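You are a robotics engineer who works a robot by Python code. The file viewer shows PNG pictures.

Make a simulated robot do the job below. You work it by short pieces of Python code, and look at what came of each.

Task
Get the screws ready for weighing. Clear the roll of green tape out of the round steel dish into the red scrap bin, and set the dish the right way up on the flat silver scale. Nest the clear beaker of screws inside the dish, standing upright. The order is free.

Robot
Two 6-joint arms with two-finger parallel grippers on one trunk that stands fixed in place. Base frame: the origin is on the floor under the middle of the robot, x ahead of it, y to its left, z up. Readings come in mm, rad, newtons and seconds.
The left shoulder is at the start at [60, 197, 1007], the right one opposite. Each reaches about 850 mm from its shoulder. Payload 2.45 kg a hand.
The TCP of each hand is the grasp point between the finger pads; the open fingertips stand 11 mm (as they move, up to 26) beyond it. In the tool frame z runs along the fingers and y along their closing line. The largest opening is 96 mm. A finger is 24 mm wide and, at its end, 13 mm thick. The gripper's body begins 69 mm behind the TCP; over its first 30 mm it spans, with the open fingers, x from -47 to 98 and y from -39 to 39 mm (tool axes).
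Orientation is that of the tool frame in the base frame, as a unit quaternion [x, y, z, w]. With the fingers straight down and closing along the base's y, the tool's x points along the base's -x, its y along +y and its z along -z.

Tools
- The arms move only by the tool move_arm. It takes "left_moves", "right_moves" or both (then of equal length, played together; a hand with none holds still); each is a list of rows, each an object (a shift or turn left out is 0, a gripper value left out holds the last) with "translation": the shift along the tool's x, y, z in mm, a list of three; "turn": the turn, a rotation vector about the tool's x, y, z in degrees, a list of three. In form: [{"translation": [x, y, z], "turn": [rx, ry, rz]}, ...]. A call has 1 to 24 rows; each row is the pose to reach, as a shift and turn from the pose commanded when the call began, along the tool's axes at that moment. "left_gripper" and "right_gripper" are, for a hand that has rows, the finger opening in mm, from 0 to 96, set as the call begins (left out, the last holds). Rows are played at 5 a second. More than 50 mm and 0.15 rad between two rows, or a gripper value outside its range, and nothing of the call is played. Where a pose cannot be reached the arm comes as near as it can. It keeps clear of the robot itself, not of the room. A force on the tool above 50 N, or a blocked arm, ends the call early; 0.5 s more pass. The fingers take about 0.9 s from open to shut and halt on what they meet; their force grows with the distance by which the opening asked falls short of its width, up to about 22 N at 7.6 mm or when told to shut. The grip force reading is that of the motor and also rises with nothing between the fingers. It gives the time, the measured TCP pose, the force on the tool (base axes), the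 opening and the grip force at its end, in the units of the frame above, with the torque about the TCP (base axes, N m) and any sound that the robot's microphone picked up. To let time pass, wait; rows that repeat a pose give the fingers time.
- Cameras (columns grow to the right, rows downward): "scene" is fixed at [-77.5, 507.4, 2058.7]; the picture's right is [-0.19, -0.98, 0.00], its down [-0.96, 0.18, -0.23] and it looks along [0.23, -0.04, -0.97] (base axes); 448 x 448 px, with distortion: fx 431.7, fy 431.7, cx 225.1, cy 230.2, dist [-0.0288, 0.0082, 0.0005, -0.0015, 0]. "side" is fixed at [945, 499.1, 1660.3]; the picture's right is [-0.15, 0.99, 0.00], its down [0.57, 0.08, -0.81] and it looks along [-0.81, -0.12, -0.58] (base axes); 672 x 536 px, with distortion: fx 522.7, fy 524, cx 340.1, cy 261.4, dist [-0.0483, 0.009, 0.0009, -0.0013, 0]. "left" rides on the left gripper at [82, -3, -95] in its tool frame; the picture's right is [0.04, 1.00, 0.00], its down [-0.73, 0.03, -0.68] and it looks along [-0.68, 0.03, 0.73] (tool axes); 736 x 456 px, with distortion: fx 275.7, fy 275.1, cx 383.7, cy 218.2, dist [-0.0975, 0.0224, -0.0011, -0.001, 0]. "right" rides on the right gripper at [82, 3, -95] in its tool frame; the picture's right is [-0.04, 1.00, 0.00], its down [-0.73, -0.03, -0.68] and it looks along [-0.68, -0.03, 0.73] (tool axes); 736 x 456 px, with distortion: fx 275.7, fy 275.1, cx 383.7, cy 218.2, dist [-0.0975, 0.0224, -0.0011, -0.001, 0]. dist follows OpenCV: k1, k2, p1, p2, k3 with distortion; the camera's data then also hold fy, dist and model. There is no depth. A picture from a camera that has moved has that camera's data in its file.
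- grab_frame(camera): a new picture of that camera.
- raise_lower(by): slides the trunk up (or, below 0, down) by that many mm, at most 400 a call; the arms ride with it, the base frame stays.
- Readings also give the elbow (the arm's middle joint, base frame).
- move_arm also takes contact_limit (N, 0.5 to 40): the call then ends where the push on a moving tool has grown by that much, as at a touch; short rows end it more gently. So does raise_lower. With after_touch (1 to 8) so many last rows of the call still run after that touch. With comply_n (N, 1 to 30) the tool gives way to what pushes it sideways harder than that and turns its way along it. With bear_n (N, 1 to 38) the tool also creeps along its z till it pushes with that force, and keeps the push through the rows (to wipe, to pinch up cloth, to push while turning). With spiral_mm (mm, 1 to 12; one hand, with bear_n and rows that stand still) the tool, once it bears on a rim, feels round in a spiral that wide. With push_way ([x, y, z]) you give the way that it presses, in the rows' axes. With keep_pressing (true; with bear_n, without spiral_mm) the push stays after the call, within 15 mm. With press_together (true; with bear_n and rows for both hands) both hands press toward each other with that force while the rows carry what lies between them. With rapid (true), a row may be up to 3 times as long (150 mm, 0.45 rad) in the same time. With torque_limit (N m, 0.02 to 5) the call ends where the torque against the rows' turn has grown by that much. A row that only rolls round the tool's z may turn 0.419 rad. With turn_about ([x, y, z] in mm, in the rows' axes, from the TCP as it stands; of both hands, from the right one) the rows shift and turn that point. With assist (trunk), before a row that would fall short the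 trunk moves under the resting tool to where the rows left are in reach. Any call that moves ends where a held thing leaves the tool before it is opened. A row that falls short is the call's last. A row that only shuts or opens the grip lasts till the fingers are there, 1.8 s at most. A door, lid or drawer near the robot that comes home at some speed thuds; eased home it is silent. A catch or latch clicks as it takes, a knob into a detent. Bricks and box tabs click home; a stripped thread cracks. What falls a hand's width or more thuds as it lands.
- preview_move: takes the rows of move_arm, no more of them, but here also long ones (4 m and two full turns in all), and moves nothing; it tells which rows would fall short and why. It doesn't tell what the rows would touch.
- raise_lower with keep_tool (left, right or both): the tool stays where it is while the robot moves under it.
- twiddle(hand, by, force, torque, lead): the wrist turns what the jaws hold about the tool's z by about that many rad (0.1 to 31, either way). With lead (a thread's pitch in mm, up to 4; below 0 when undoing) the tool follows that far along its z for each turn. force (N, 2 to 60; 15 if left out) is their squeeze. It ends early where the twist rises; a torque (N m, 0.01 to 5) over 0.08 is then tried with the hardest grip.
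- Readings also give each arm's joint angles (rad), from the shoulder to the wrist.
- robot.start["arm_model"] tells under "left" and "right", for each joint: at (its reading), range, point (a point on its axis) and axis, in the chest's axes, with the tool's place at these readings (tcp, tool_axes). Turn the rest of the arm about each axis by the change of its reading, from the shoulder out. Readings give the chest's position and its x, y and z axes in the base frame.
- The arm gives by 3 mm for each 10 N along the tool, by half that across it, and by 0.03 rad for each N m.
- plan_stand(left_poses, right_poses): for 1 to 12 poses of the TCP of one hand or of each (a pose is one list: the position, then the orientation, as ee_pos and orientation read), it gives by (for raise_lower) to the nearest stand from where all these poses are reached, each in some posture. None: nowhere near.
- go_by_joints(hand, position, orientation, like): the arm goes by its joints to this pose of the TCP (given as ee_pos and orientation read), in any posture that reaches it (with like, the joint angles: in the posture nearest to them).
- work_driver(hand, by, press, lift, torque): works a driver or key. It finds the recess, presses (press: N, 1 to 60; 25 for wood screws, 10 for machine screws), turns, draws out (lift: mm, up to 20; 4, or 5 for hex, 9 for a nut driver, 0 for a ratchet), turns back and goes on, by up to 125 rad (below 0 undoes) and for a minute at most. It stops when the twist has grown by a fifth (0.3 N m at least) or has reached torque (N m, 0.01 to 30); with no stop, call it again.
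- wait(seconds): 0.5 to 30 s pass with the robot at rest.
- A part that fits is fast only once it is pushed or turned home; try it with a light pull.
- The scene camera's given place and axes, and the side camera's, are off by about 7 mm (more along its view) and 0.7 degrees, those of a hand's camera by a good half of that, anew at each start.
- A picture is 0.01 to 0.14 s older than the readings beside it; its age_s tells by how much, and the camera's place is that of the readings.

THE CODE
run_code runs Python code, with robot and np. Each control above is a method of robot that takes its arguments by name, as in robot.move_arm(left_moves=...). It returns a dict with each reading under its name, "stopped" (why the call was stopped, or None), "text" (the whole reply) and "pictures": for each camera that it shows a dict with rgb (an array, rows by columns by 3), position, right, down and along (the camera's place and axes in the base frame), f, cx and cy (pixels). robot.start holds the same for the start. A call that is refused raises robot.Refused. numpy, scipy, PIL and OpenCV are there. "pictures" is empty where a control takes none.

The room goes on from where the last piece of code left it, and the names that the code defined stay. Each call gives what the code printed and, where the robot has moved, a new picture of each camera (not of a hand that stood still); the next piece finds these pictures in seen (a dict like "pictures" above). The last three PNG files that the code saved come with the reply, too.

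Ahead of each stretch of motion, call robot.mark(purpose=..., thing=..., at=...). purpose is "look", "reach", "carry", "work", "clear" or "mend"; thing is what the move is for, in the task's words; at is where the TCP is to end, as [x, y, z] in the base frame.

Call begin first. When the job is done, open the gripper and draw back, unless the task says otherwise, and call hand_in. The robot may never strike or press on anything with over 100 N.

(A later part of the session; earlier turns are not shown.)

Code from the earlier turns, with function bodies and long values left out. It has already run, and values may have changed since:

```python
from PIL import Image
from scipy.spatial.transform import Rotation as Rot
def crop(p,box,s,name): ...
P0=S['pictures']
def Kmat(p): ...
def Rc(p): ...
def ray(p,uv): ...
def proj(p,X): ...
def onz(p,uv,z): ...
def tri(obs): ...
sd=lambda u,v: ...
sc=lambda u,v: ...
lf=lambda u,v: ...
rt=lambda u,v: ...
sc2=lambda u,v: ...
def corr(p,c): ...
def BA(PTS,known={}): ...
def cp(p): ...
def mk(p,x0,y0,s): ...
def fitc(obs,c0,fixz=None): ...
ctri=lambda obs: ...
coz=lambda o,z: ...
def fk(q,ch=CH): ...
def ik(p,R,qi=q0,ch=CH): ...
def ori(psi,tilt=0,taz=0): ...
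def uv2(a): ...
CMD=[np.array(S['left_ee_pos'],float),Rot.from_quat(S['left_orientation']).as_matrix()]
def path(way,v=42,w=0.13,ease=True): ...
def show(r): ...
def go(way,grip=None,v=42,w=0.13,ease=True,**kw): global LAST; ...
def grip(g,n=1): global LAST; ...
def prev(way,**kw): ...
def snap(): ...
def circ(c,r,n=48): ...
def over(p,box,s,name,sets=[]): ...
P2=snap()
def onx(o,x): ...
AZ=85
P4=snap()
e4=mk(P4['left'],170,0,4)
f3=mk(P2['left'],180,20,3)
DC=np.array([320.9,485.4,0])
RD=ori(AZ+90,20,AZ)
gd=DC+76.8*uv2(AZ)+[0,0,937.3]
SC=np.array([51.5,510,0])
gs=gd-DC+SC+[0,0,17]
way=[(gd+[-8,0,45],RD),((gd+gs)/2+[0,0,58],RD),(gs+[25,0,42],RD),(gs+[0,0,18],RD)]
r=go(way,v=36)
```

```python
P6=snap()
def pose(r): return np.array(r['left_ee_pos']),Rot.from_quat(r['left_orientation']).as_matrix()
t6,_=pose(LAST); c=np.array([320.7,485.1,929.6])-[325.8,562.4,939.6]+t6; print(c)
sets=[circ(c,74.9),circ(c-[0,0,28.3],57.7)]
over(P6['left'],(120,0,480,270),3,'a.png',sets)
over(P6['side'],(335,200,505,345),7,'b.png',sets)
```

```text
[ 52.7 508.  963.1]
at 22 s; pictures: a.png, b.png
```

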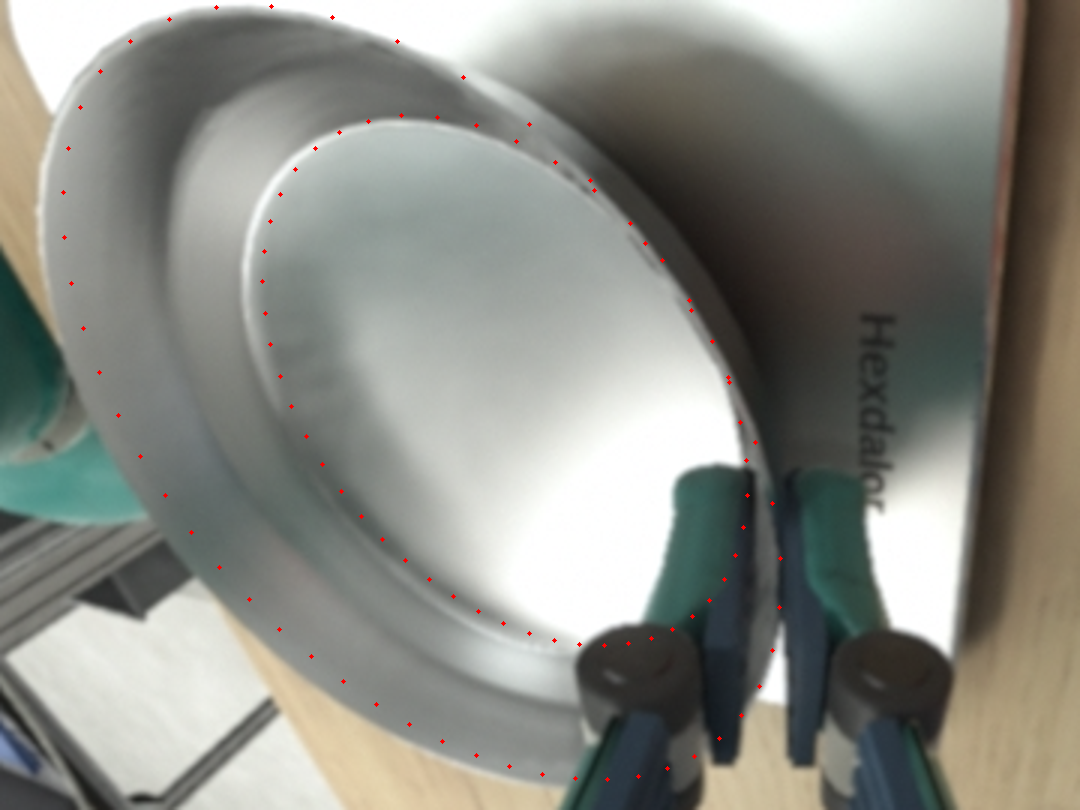

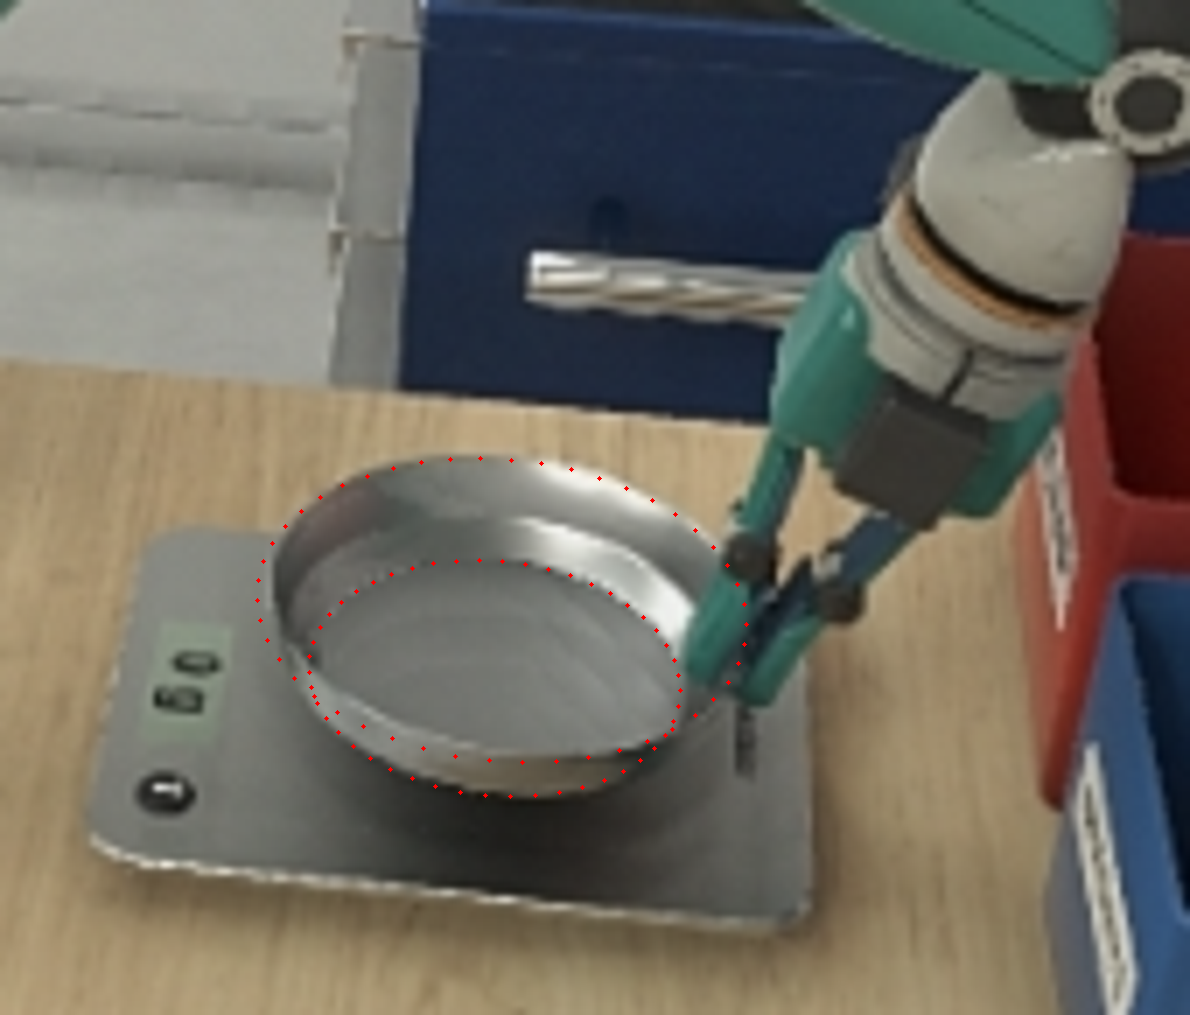

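```python
RD2=ori(AZ+90,18,AZ)
robot.mark(purpose='carry',thing='round steel dish',at=(gs+[0,1,0]).round().tolist())
r=go([(gs+[0,1,6],RD2),(gs+[0,1,-5],RD2)],v=4,ease=False,contact_limit=3)
```

```text
6 rows
{'stopped': "stopped in row 6 (left hand): the force on the tool changed by as much as was asked; the commanded pose now lies on the row's line, as far along as the tool got", 'time_s': 23.8, 'left_ee_pos': [57.1, 587.4, 956.9], 'left_orientation': [0.046, 0.986, -0.16, -0.004], 'left_contact_force': [0.4, -0.1, -0.7], 'left_ft_torque': [0.06, 0.0, -0.01], 'left_finger_gap': 5.1, 'left_grip_force': 21.1, 'left_joint angles': [1.566, 0.162, 0.0, 1.585, -0.021, 1.365, -1.649], 'chest position': [1.4, -0.4, 1005.2]}
  > left joints allow a turn about the tool's z of: [1.222, -4.538]
  > stopped in row 6 (left hand): the force on the tool changed by as much as was asked; the commanded pose now lies on the row's line, as far along as the tool got
at 24 s; pictures: scene, left, side
```

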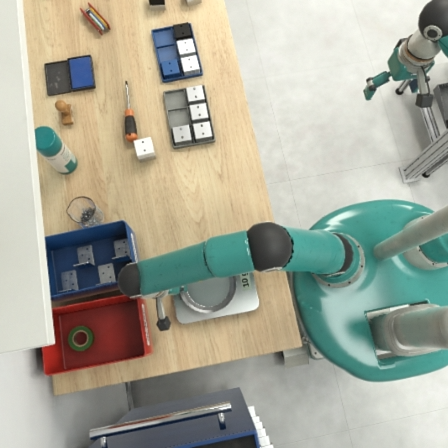

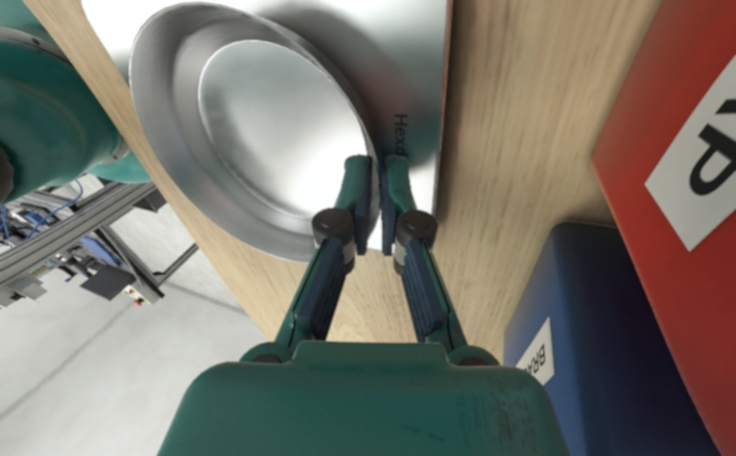

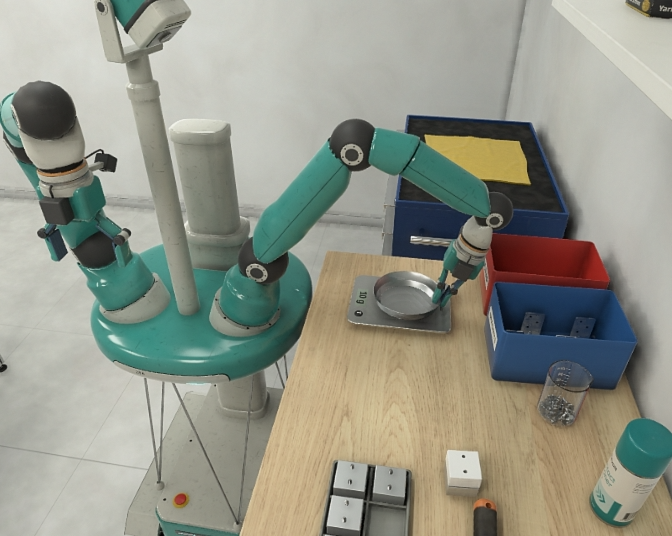

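```python
print('blue near rim',[coz(sd(*q),1022) for q in [(600,371),(750,384),(940,396)]],[coz(sc(*q),1022) for q in [(120,381),(250,353),(400,322)]])
print('blue near base',[coz(sd(*q),900) for q in [(550,513),(650,521),(870,538)]])
def handpts(gap):
    tip=26-(60.8-np.sqrt(60.8**2-max(gap/2-8,0)**2)); Q=[]
    for s in(-1,1):
        Q+=[[x,s*(gap/2+y),z] for x in(-12,12) for y in(0,13) for z in(tip,tip-20,tip-40)]
        Q+=[[x,s*(gap/2+22),z] for x in(-18,18) for z in(tip-36,tip-50)]
    Q+=[[x,y,z] for x in(-30,0,30) for y in(-39,0,39) for z in(-69,-100,-130)]
    Q+=[[-47,y,z] for y in(-20,20) for z in(-69,-100,-130)]
    Q+=[[x,y,z] for x in(70,112) for y in(-20,15) for z in(-83,-125)]
    Q+=[[45*np.cos(a),45*np.sin(a),z] for a in np.arange(8)*np.pi/4 for z in(-150,-185,-222,-260)]
    return np.array(Q,float)
def dbox(Q,lo,hi): return np.linalg.norm(np.maximum(np.maximum(np.array(lo)-Q,Q-np.array(hi)),0),axis=1).min()
def dcyl(Q,c,r,z): return np.hypot(np.maximum(np.linalg.norm(Q[:,:2]-c,axis=1)-r,0),np.maximum(Q[:,2]-z,0)).min()
OBS={'bins':lambda Q:dbox(Q,[-96,680,900],[241,920,1024]),'can':lambda Q:dcyl(Q,[469,846],35,1075),'cube':lambda Q:dbox(Q,[433,588,900],[489,644,951]),
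'dish':lambda Q:dcyl(Q,[52,510],76,948),'beaker':lambda Q:dcyl(Q,[296,794.5],35,993)}
def check(way,gap,extra=None,**kw):
    out={k:1e9 for k in OBS}
    for row in path(way,**kw):
        p=CMD[0]+CMD[1]@row['translation'];R=CMD[1]@Rot.from_rotvec(row['turn'],degrees=True).as_matrix()
        Q=handpts(gap) if extra is None else np.vstack([handpts(gap),extra]); Q=Q@R.T+p
        for k in OBS: out[k]=min(out[k],round(float(OBS[k](Q)),1))
    print(out)
BC=np.array([296,794.5,0]); RK=ori(135,50,315); gk=BC+4*uv2(315)+[0,0,962]; prek=gk-RK[:,2]*75
print({k:round(float(f(handpts(84)@RK.T+gk)),1) for k,f in OBS.items()})
save=list(CMD); up=CMD[0]+[2,9,42]; CMD[0]=up
wayk=[([170,585,1045],ori(160,20,10)),([325,650,1040],ori(140,45,320)),(prek,RK)]
check(wayk,84,v=46)
CMD[:]=save
prev([(up,RD2)]+wayk+[(gk,RK)],v=46)
```

```text
blue near rim [array([ 235.5,  712.9, 1022. ]), array([ 234.5,  799.5, 1022. ]), array([ 229.4,  909.4, 1022. ])] [array([ 235. ,  870.7, 1022. ]), array([ 237.5,  790.1, 1022. ]), array([ 239.7,  696.6, 1022. ])]
blue near base [array([237.5, 705.7, 900. ]), array([235.6, 768.3, 900. ]), array([231.2, 905.1, 900. ])]
{'bins': 5.0, 'can': 69.5, 'cube': 91.5, 'dish': 234.1, 'beaker': 7.0}
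{'bins': 13.5, 'can': 59.8, 'cube': 89.1, 'dish': 53.5, 'beaker': 29.3}
18 every row is in reach
at 24 s; pictures: scene, side
```

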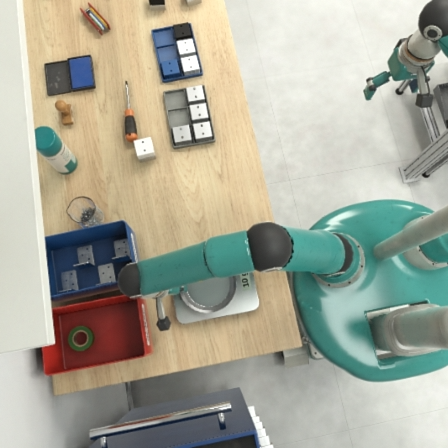

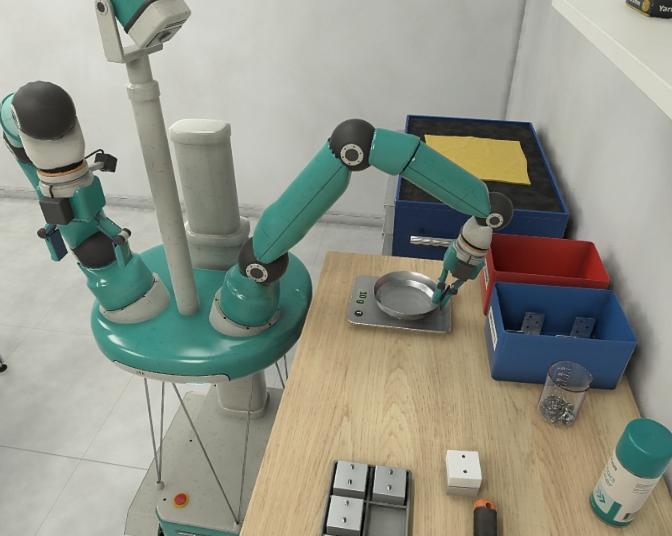

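```python
up2=CMD[0]+[25,2,72]
robot.mark(purpose='clear',thing='round steel dish',at=up2.round().tolist())
r=grip(24)
r=go([(CMD[0]+[1,7,28],RD2),(up2,RD2)],v=35)
if not r['stopped']:
    wayk=[([190,592,1050],ori(158,22,5)),([325,655,1042],ori(140,45,320)),(prek,RK)]
    check(wayk,84,v=46)
    robot.mark(purpose='reach',thing='clear beaker of screws',at=gk.round().tolist())
    r=go(wayk,grip=84,v=46)
```

```text
{'stopped': None, 'time_s': 24.6, 'left_ee_pos': [57.4, 587.5, 956.9], 'left_orientation': [0.046, 0.986, -0.16, -0.004], 'left_contact_force': [-0.7, 0.4, 0.1], 'left_ft_torque': [0.01, 0.0, -0.02], 'left_finger_gap': 23.9, 'left_grip_force': 0.0, 'left_joint angles': [1.564, 0.162, 0.0, 1.585, -0.023, 1.365, -1.648], 'chest position': [1.4, -0.3, 1005.3]}
  > left joints allow a turn about the tool's z of: [1.222, -4.538]
5 rows
{'stopped': None, 'time_s': 26.1, 'left_ee_pos': [81.4, 589.5, 1028.6], 'left_orientation': [0.04, 0.987, -0.153, -0.007], 'left_contact_force': [-0.1, -0.7, -0.7], 'left_ft_torque': [0.03, 0.01, -0.02], 'left_finger_gap': 23.9, 'left_grip_force': 0.1, 'left_joint angles': [1.491, 0.099, 0.0, 1.429, -0.03, 1.574, -1.569], 'chest position': [1.4, -0.3, 1005.3]}
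  > left joints allow a turn about the tool's z of: [1.396, -4.538]
{'bins': 23.4, 'can': 59.8, 'cube': 89.8, 'dish': 71.8, 'beaker': 29.3}
13 rows
{'stopped': None, 'time_s': 29.2, 'left_ee_pos': [338.1, 752.5, 1011.1], 'left_orientation': [0.342, 0.839, 0.162, -0.392], 'left_contact_force': [0.8, -0.7, -1.6], 'left_ft_torque': [-0.03, 0.03, -0.02], 'left_finger_gap': 83.9, 'left_grip_force': 0.1, 'left_joint angles': [0.731, 0.757, 0.0, 0.695, -1.134, 1.539, -1.438], 'chest position': [1.7, -0.3, 1005.3]}
  > left joints allow a turn about the tool's z of: [1.571, -4.363]
at 29 s; pictures: scene, left, side
```

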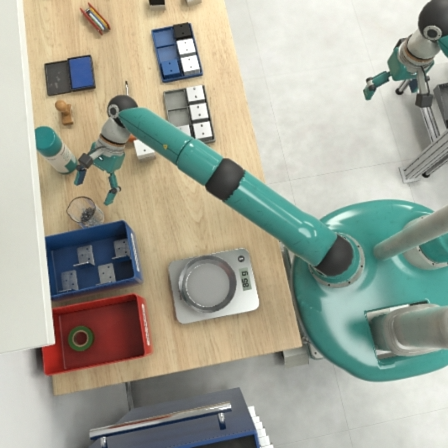

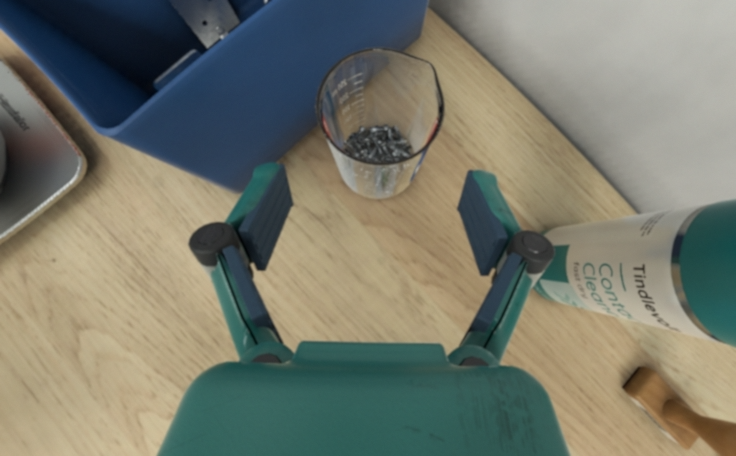

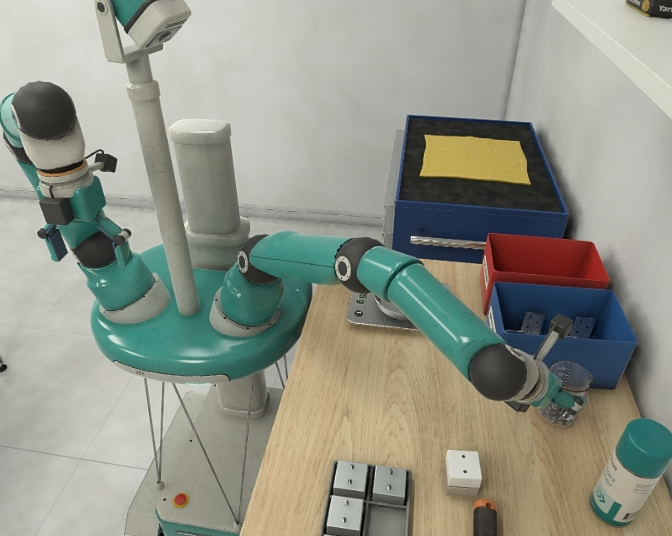

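```python
P7=snap(); L=P7['left']
over(L,(270,20,490,220),5,'a.png',[circ([296,794.5,992],34.9),circ([296,794.5,901],33,24)])
over(P7['scene'],(155,235,275,335),9,'b.png',[circ([52,510,947],74.9),circ([52,510,919],57.7)])
print('bin base',[coz((L,q),900) for q in [(290,152),(315,127),(415,42)]],'rim',[coz((L,q),1022) for q in [(130,117),(200,58),(270,3)]])
```

```text
bin base [array([237.7, 742.3, 900. ]), array([234.9, 773.8, 900. ]), array([231.4, 903.4, 900. ])] rim [array([ 235.5,  696.6, 1022. ]), array([ 234.3,  737.2, 1022. ]), array([ 233.1,  779.2, 1022. ])]
at 29 s; pictures: a.png, b.png
```

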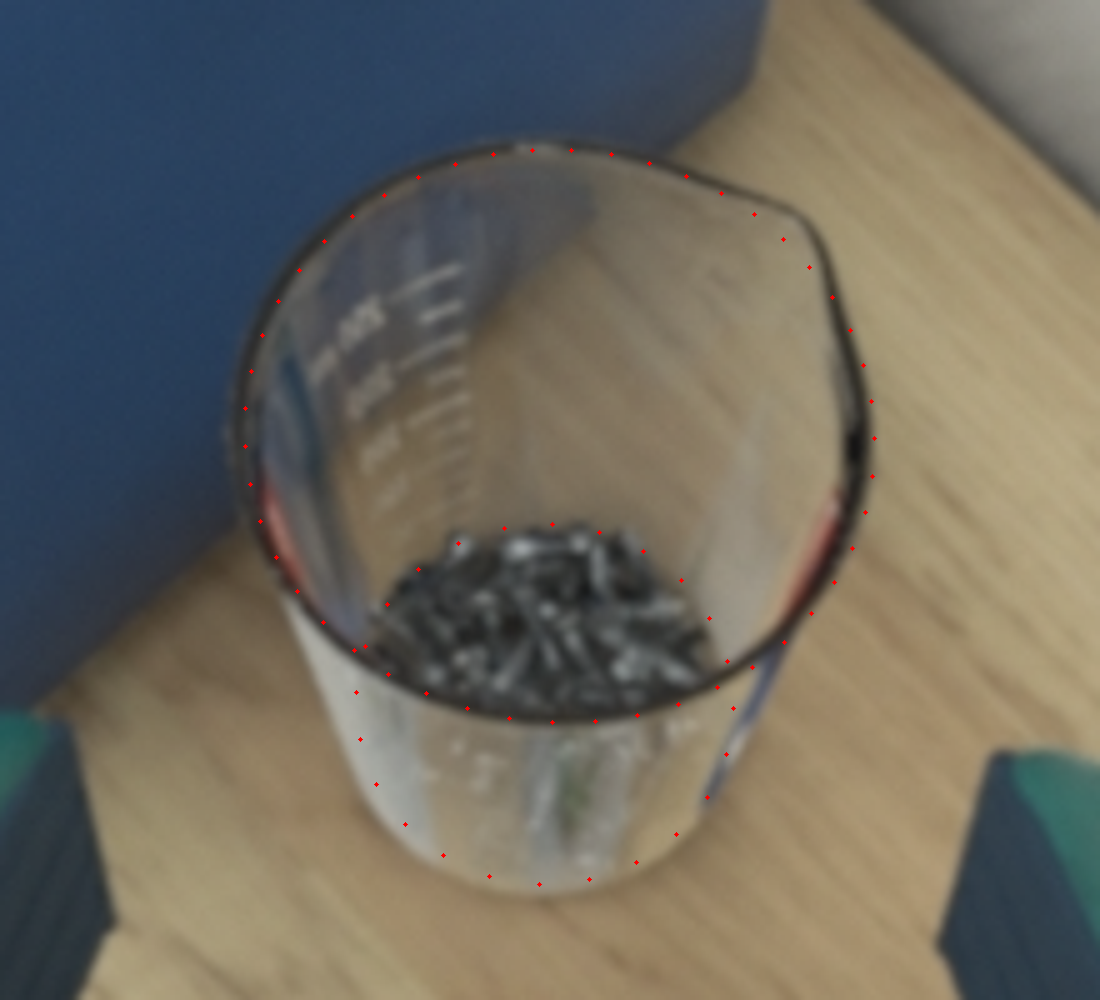

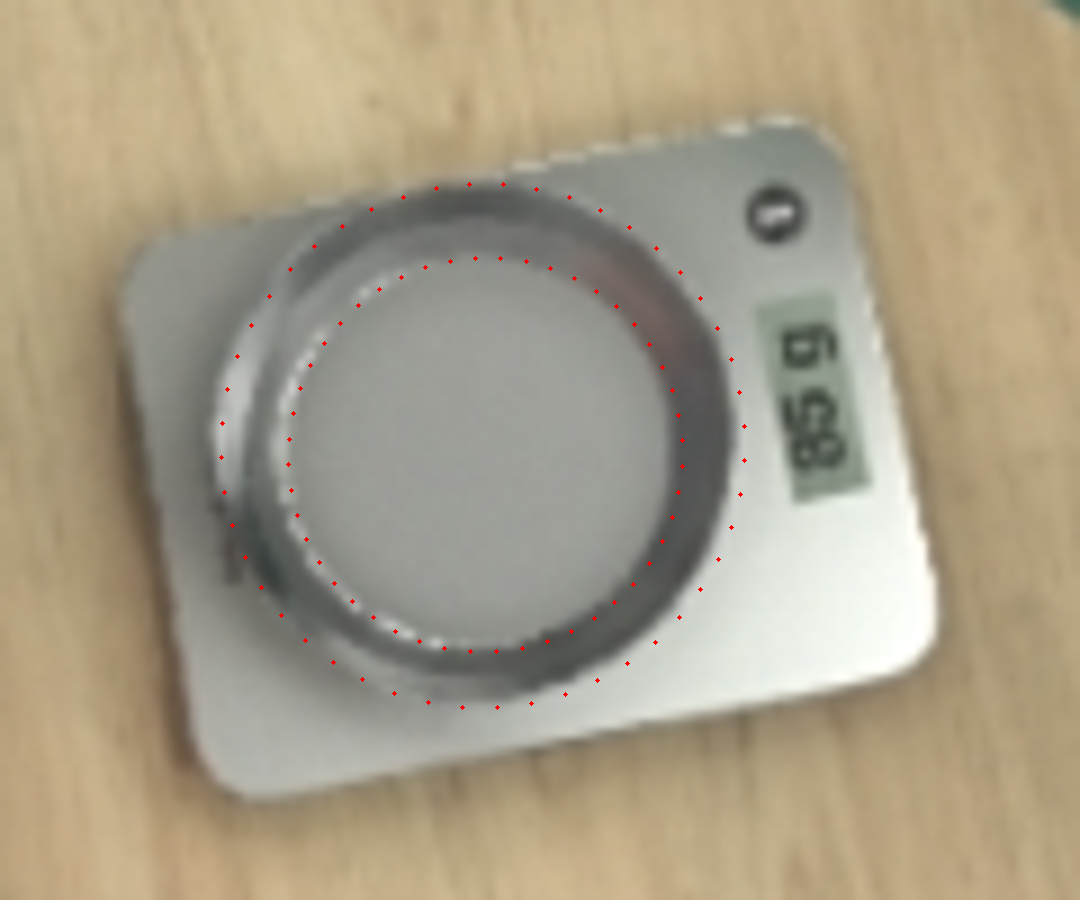

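```python
BC=np.array([295.3,793.9,0]); gk=BC+3*uv2(315)+[0,0,961]
robot.mark(purpose='reach',thing='clear beaker of screws',at=gk.round().tolist())
r=go([(gk,RK)],v=25)
if not r['stopped']: r=grip(57)
```

```text
6 rows
{'stopped': None, 'time_s': 30.7, 'left_ee_pos': [296.4, 791.5, 962.3], 'left_orientation': [0.345, 0.837, 0.163, -0.392], 'left_contact_force': [-1.0, -0.2, -0.3], 'left_ft_torque': [0.01, 0.02, 0.02], 'left_finger_gap': 83.9, 'left_grip_force': 0.0, 'left_joint angles': [0.857, 0.782, 0.0, 0.764, -1.129, 1.384, -1.412], 'chest position': [1.6, -0.3, 1005.3]}
  > left joints allow a turn about the tool's z of: [1.571, -4.363]
{'stopped': None, 'time_s': 31.5, 'left_ee_pos': [296.4, 791.7, 962.4], 'left_orientation': [0.345, 0.838, 0.163, -0.391], 'left_contact_force': [-0.3, -0.1, -0.6], 'left_ft_torque': [0.0, -0.03, 0.0], 'left_finger_gap': 67.9, 'left_grip_force': 21.5, 'left_joint angles': [0.857, 0.782, 0.0, 0.761, -1.129, 1.384, -1.414], 'chest position': [1.7, -0.3, 1005.3]}
  > left joints allow a turn about the tool's z of: [1.571, -4.363]
at 32 s; pictures: scene, left, side
```

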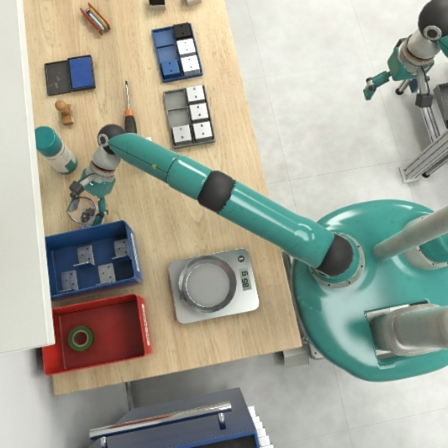

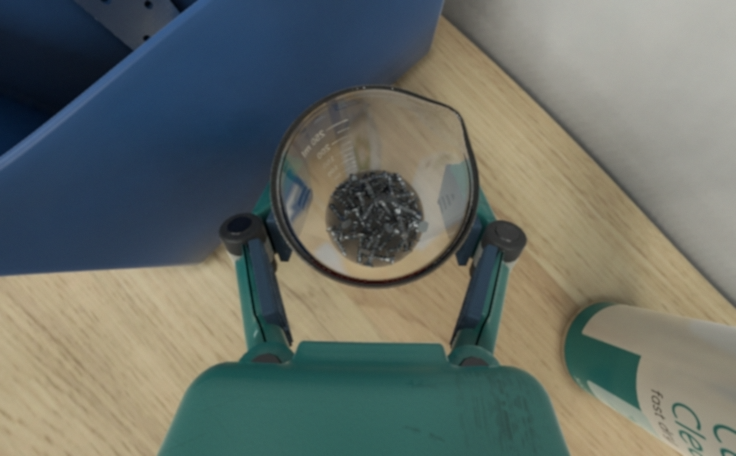

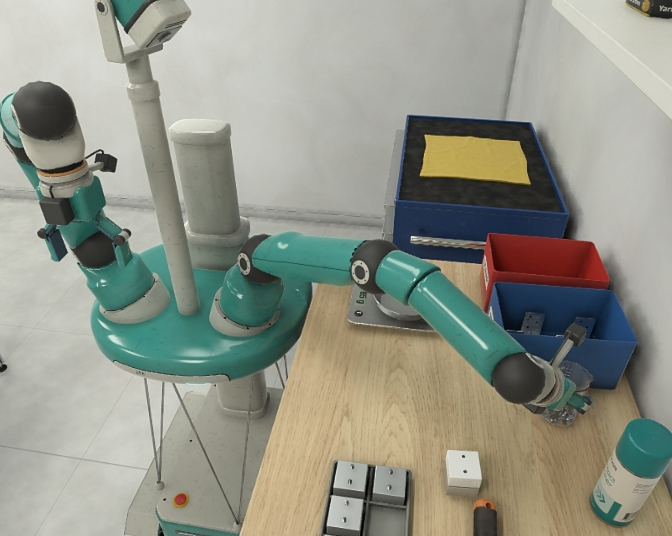

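```python
P8=snap()
oK=lambda psi:ori(psi,50,psi+180)
RP=oK(168); gp=np.array([52.5,511.5,981])+2.5*uv2(348)
way=[(gk+[7,-7,28],RK),([320,695,1018],oK(138)),([262,585,1040],oK(150)),(gp+[45,5,58],oK(165)),(gp+[3,0,42],RP),(gp+[0,0,14],RP)]
bp=(np.vstack([circ([295.3,793.9,z],35,16) for z in(900,945,992)])-gk)@RK
check(way[:-1],68,extra=bp,v=34); prev(way,v=34)
OBS.pop('beaker')
robot.mark(purpose='carry',thing='clear beaker of screws',at=gp.round().tolist())
mind=1e9
for row in path(way,v=34):
    p=CMD[0]+CMD[1]@row['translation'];R=CMD[1]@Rot.from_rotvec(row['turn'],degrees=True).as_matrix()
    mind=min(mind,OBS['bins'](np.vstack([handpts(68),bp])@R.T+p))
if mind>5: r=go(way,v=34)
```

```text
{'bins': 9.6, 'can': 75.6, 'cube': 86.5, 'dish': 14.0, 'beaker': 0.0}
17 every row is in reach
17 rows
{'stopped': None, 'time_s': 35.5, 'left_ee_pos': [54.8, 511.7, 993.9], 'left_orientation': [0.091, 0.901, 0.046, -0.422], 'left_contact_force': [0.1, 0.1, -1.8], 'left_ft_torque': [0.02, 0.01, 0.0], 'left_finger_gap': 67.9, 'left_grip_force': 22.0, 'left_joint angles': [0.934, -0.084, 0.0, 2.201, -0.988, 1.414, -0.597], 'chest position': [1.3, -0.2, 1005.3]}
  > left joints allow a turn about the tool's z of: [2.269, -3.491]
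at 36 s; pictures: scene, left, side
```

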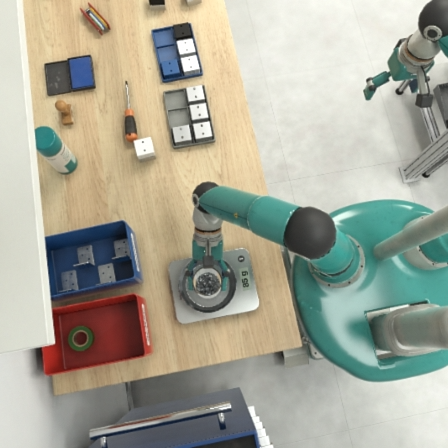

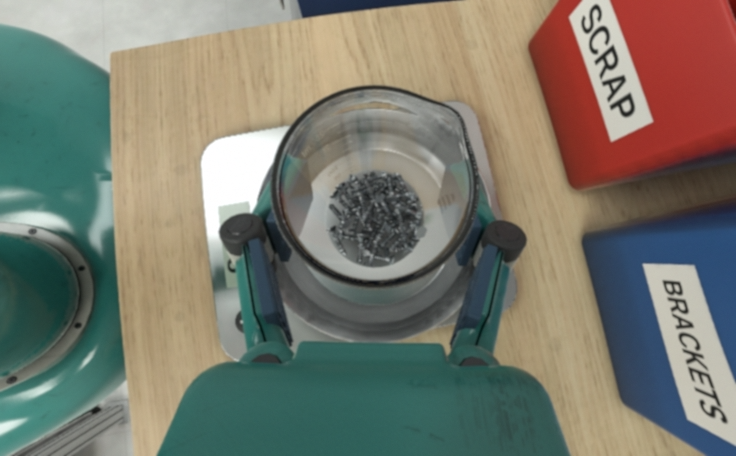

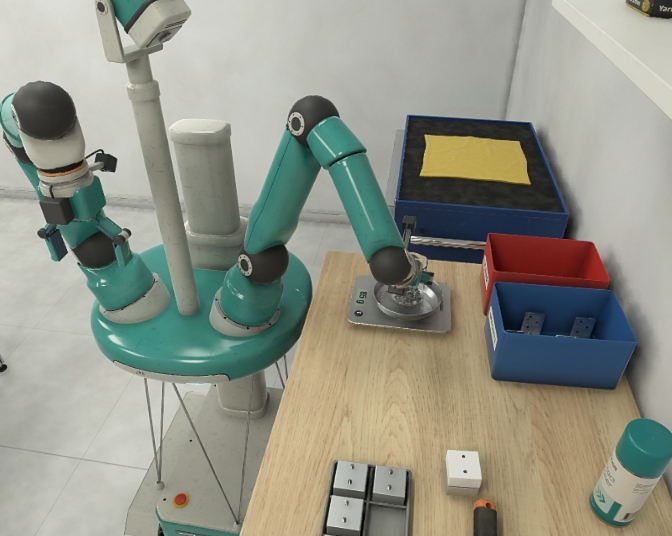

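```python
robot.mark(purpose='carry',thing='clear beaker of screws',at=gp.round().tolist())
r=go([(gp+[0,0,-4],RP)],v=3,ease=False,contact_limit=3.5)
```

```text
6 rows
{'stopped': "stopped in row 6 (left hand): the force on the tool changed by as much as was asked; the commanded pose now lies on the row's line, as far along as the tool got", 'time_s': 37.3, 'left_ee_pos': [55.0, 511.2, 984.6], 'left_orientation': [0.091, 0.901, 0.047, -0.422], 'left_contact_force': [0.1, 0.2, -1.6], 'left_ft_torque': [-0.04, -0.02, -0.03], 'left_finger_gap': 67.9, 'left_grip_force': 21.9, 'left_joint angles': [0.935, -0.063, 0.0, 2.217, -0.993, 1.391, -0.565], 'chest position': [1.4, -0.4, 1005.2]}
  > left joints allow a turn about the tool's z of: [2.443, -3.491]
  > stopped in row 6 (left hand): the force on the tool changed by as much as was asked; the commanded pose now lies on the row's line, as far along as the tool got
at 37 s; pictures: scene, left, side
```

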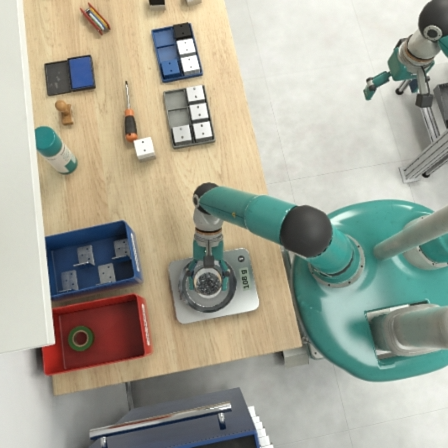

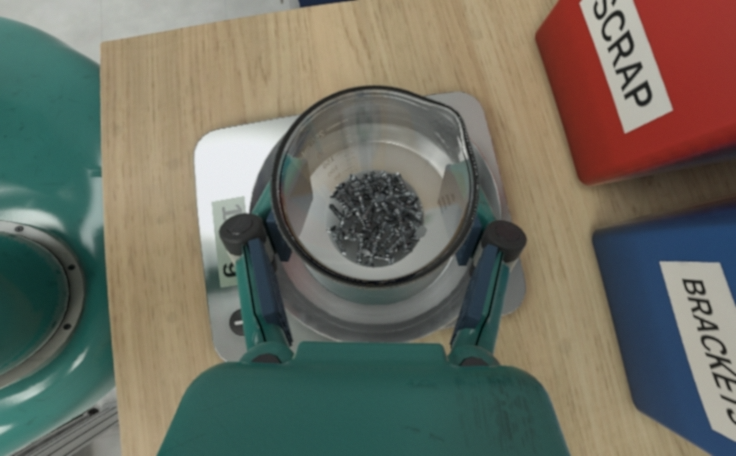

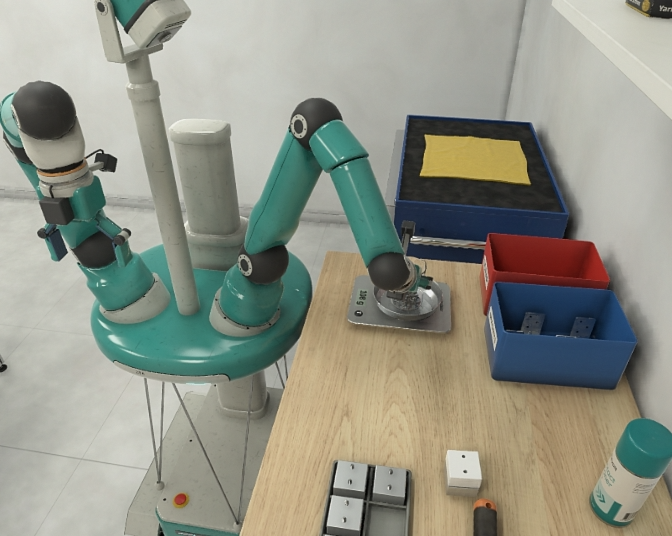

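```python
end=CMD[0]-RP[:,2]*130+[0,0,55]
way=[(CMD[0]-RP[:,2]*60+[0,0,10],RP),(end,RP)]
prev(way,v=35)
robot.mark(purpose='clear',thing='clear beaker of screws',at=end.round().tolist())
r=grip(96)
r=go(way,v=35)
```

```text
7 every row is in reach
{'stopped': None, 'time_s': 38.1, 'left_ee_pos': [55.3, 511.4, 984.6], 'left_orientation': [0.091, 0.901, 0.046, -0.422], 'left_contact_force': [-0.5, -0.8, 0.2], 'left_ft_torque': [0.02, 0.0, -0.01], 'left_finger_gap': 95.8, 'left_grip_force': 0.1, 'left_joint angles': [0.934, -0.061, 0.0, 2.217, -0.993, 1.393, -0.565], 'chest position': [1.4, -0.4, 1005.3]}
  > left joints allow a turn about the tool's z of: [2.443, -3.491]
7 rows
{'stopped': None, 'time_s': 40.0, 'left_ee_pos': [152.9, 489.4, 1123.3], 'left_orientation': [0.096, 0.901, 0.045, -0.42], 'left_contact_force': [0.3, 0.8, 0.3], 'left_ft_torque': [0.01, 0.04, 0.0], 'left_finger_gap': 95.8, 'left_grip_force': 0.0, 'left_joint angles': [0.532, -0.07, 0.0, 1.777, -0.855, 1.958, -0.696], 'chest position': [1.4, -0.4, 1005.3]}
  > left joints allow a turn about the tool's z of: [2.269, -3.665]
at 40 s; pictures: scene, left, side
```

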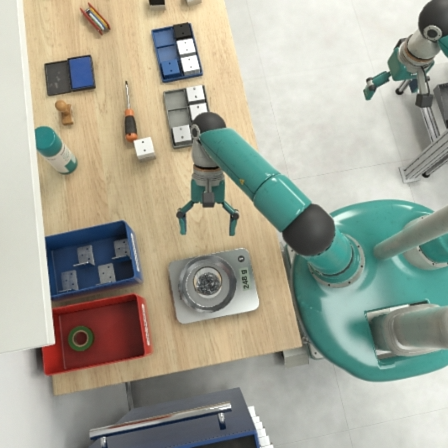

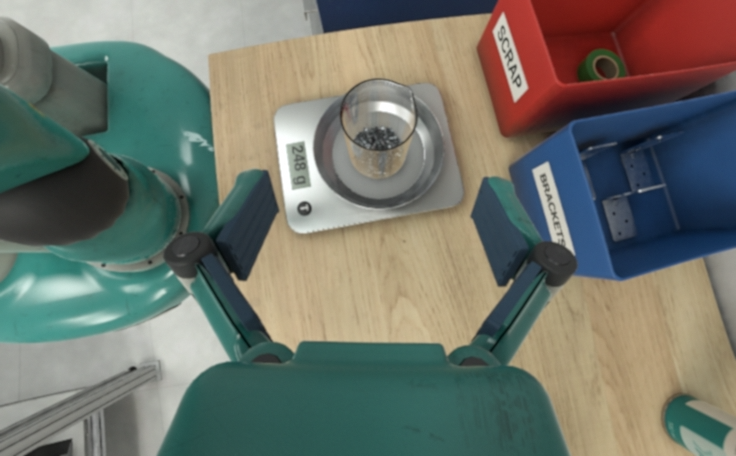

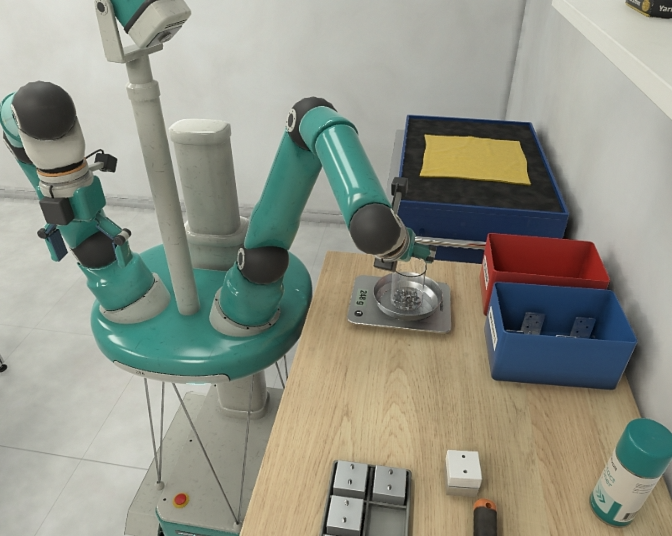

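```python
P9=snap()
over(P9['left'],(260,60,480,245),5,'a.png',[circ([52.5,511.5,1012],34.9),circ([52.5,511.5,921],34,24),circ([52.5,511.5,947],74.9)])
for k,n in(('scene','b.png'),('side','c.png')):
    d=np.abs(P9[k]['rgb'].astype(int)-P0[k]['rgb']).clip(0,85)*3
    Image.fromarray(d.astype('uint8')).resize((d.shape[1]*2,d.shape[0]*2)).save(n)
```

```text
at 40 s; pictures: a.png, b.png, c.png
```

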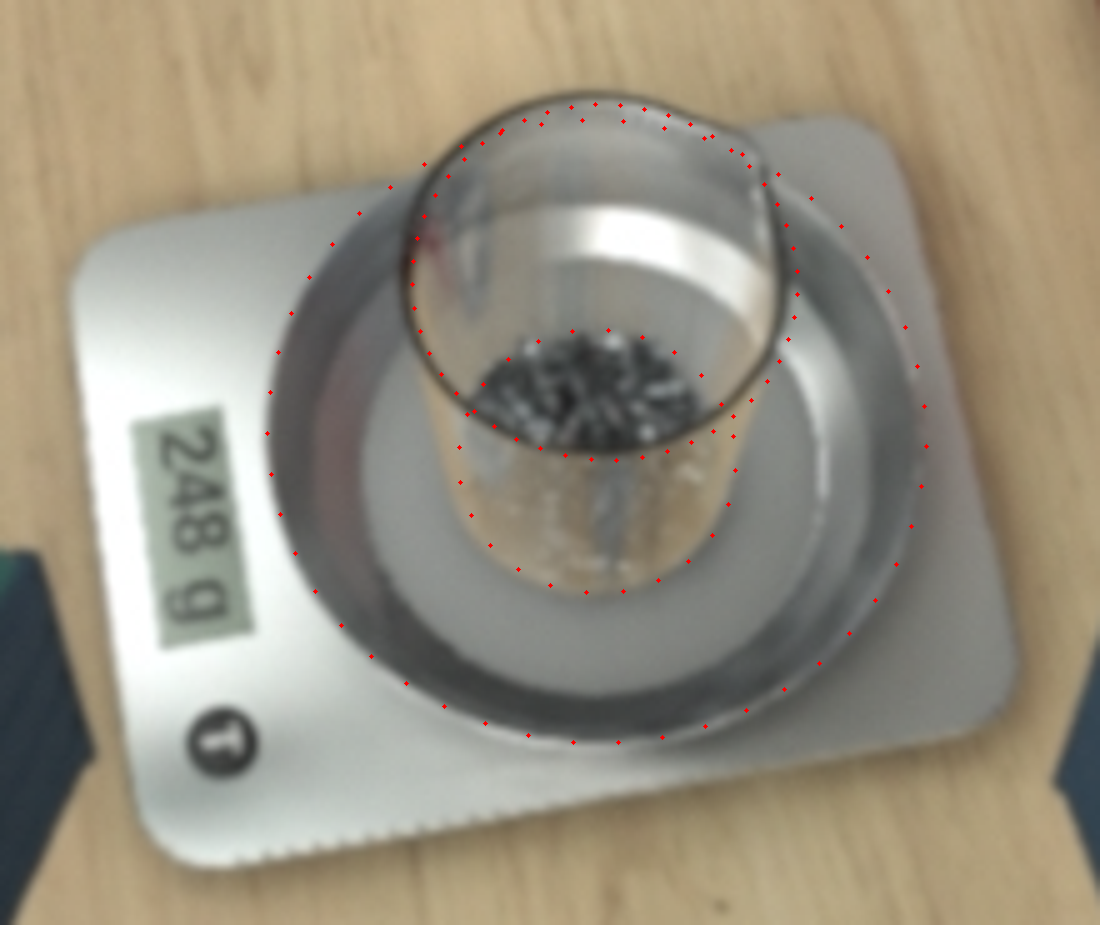

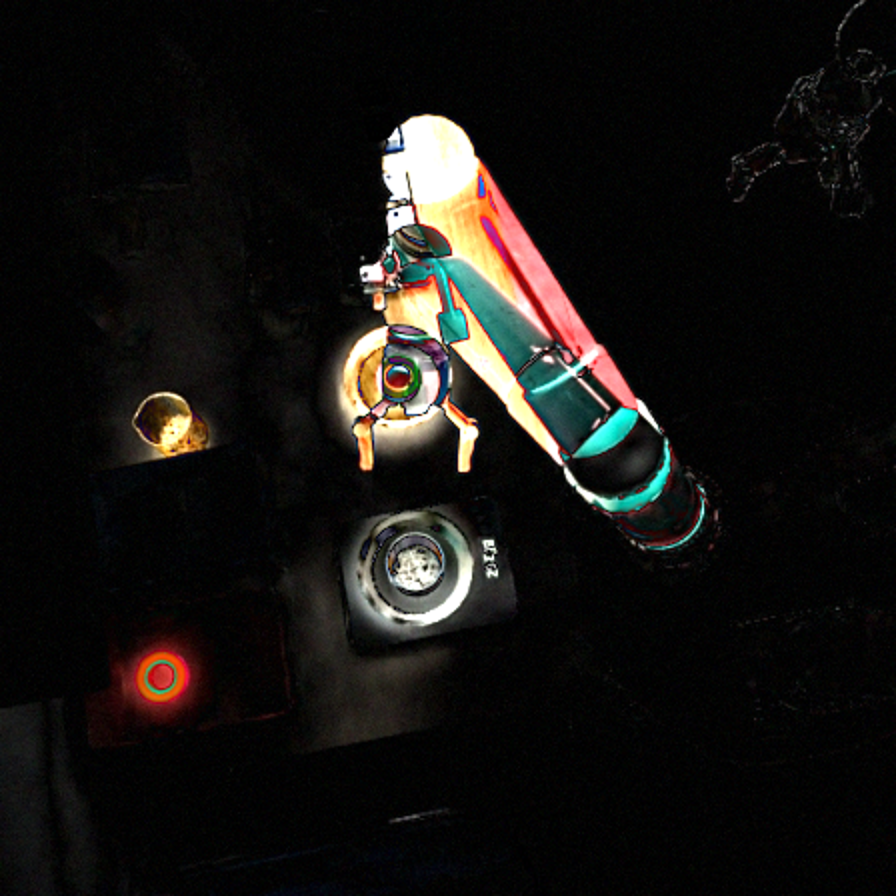

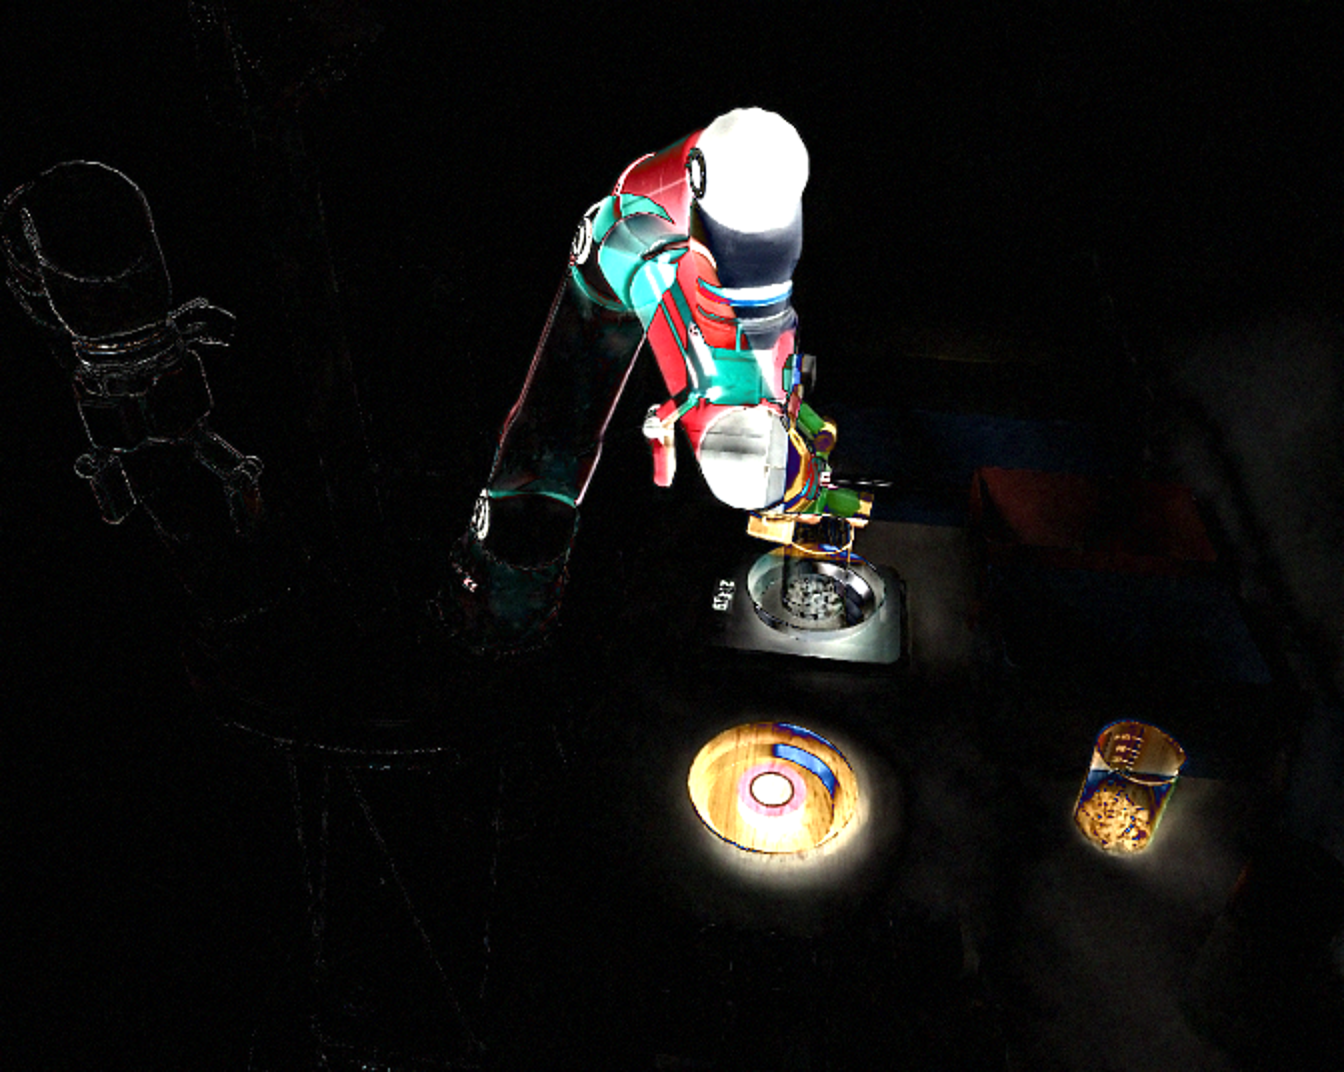

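Request:
hand_in()

```text
Handed in.
```

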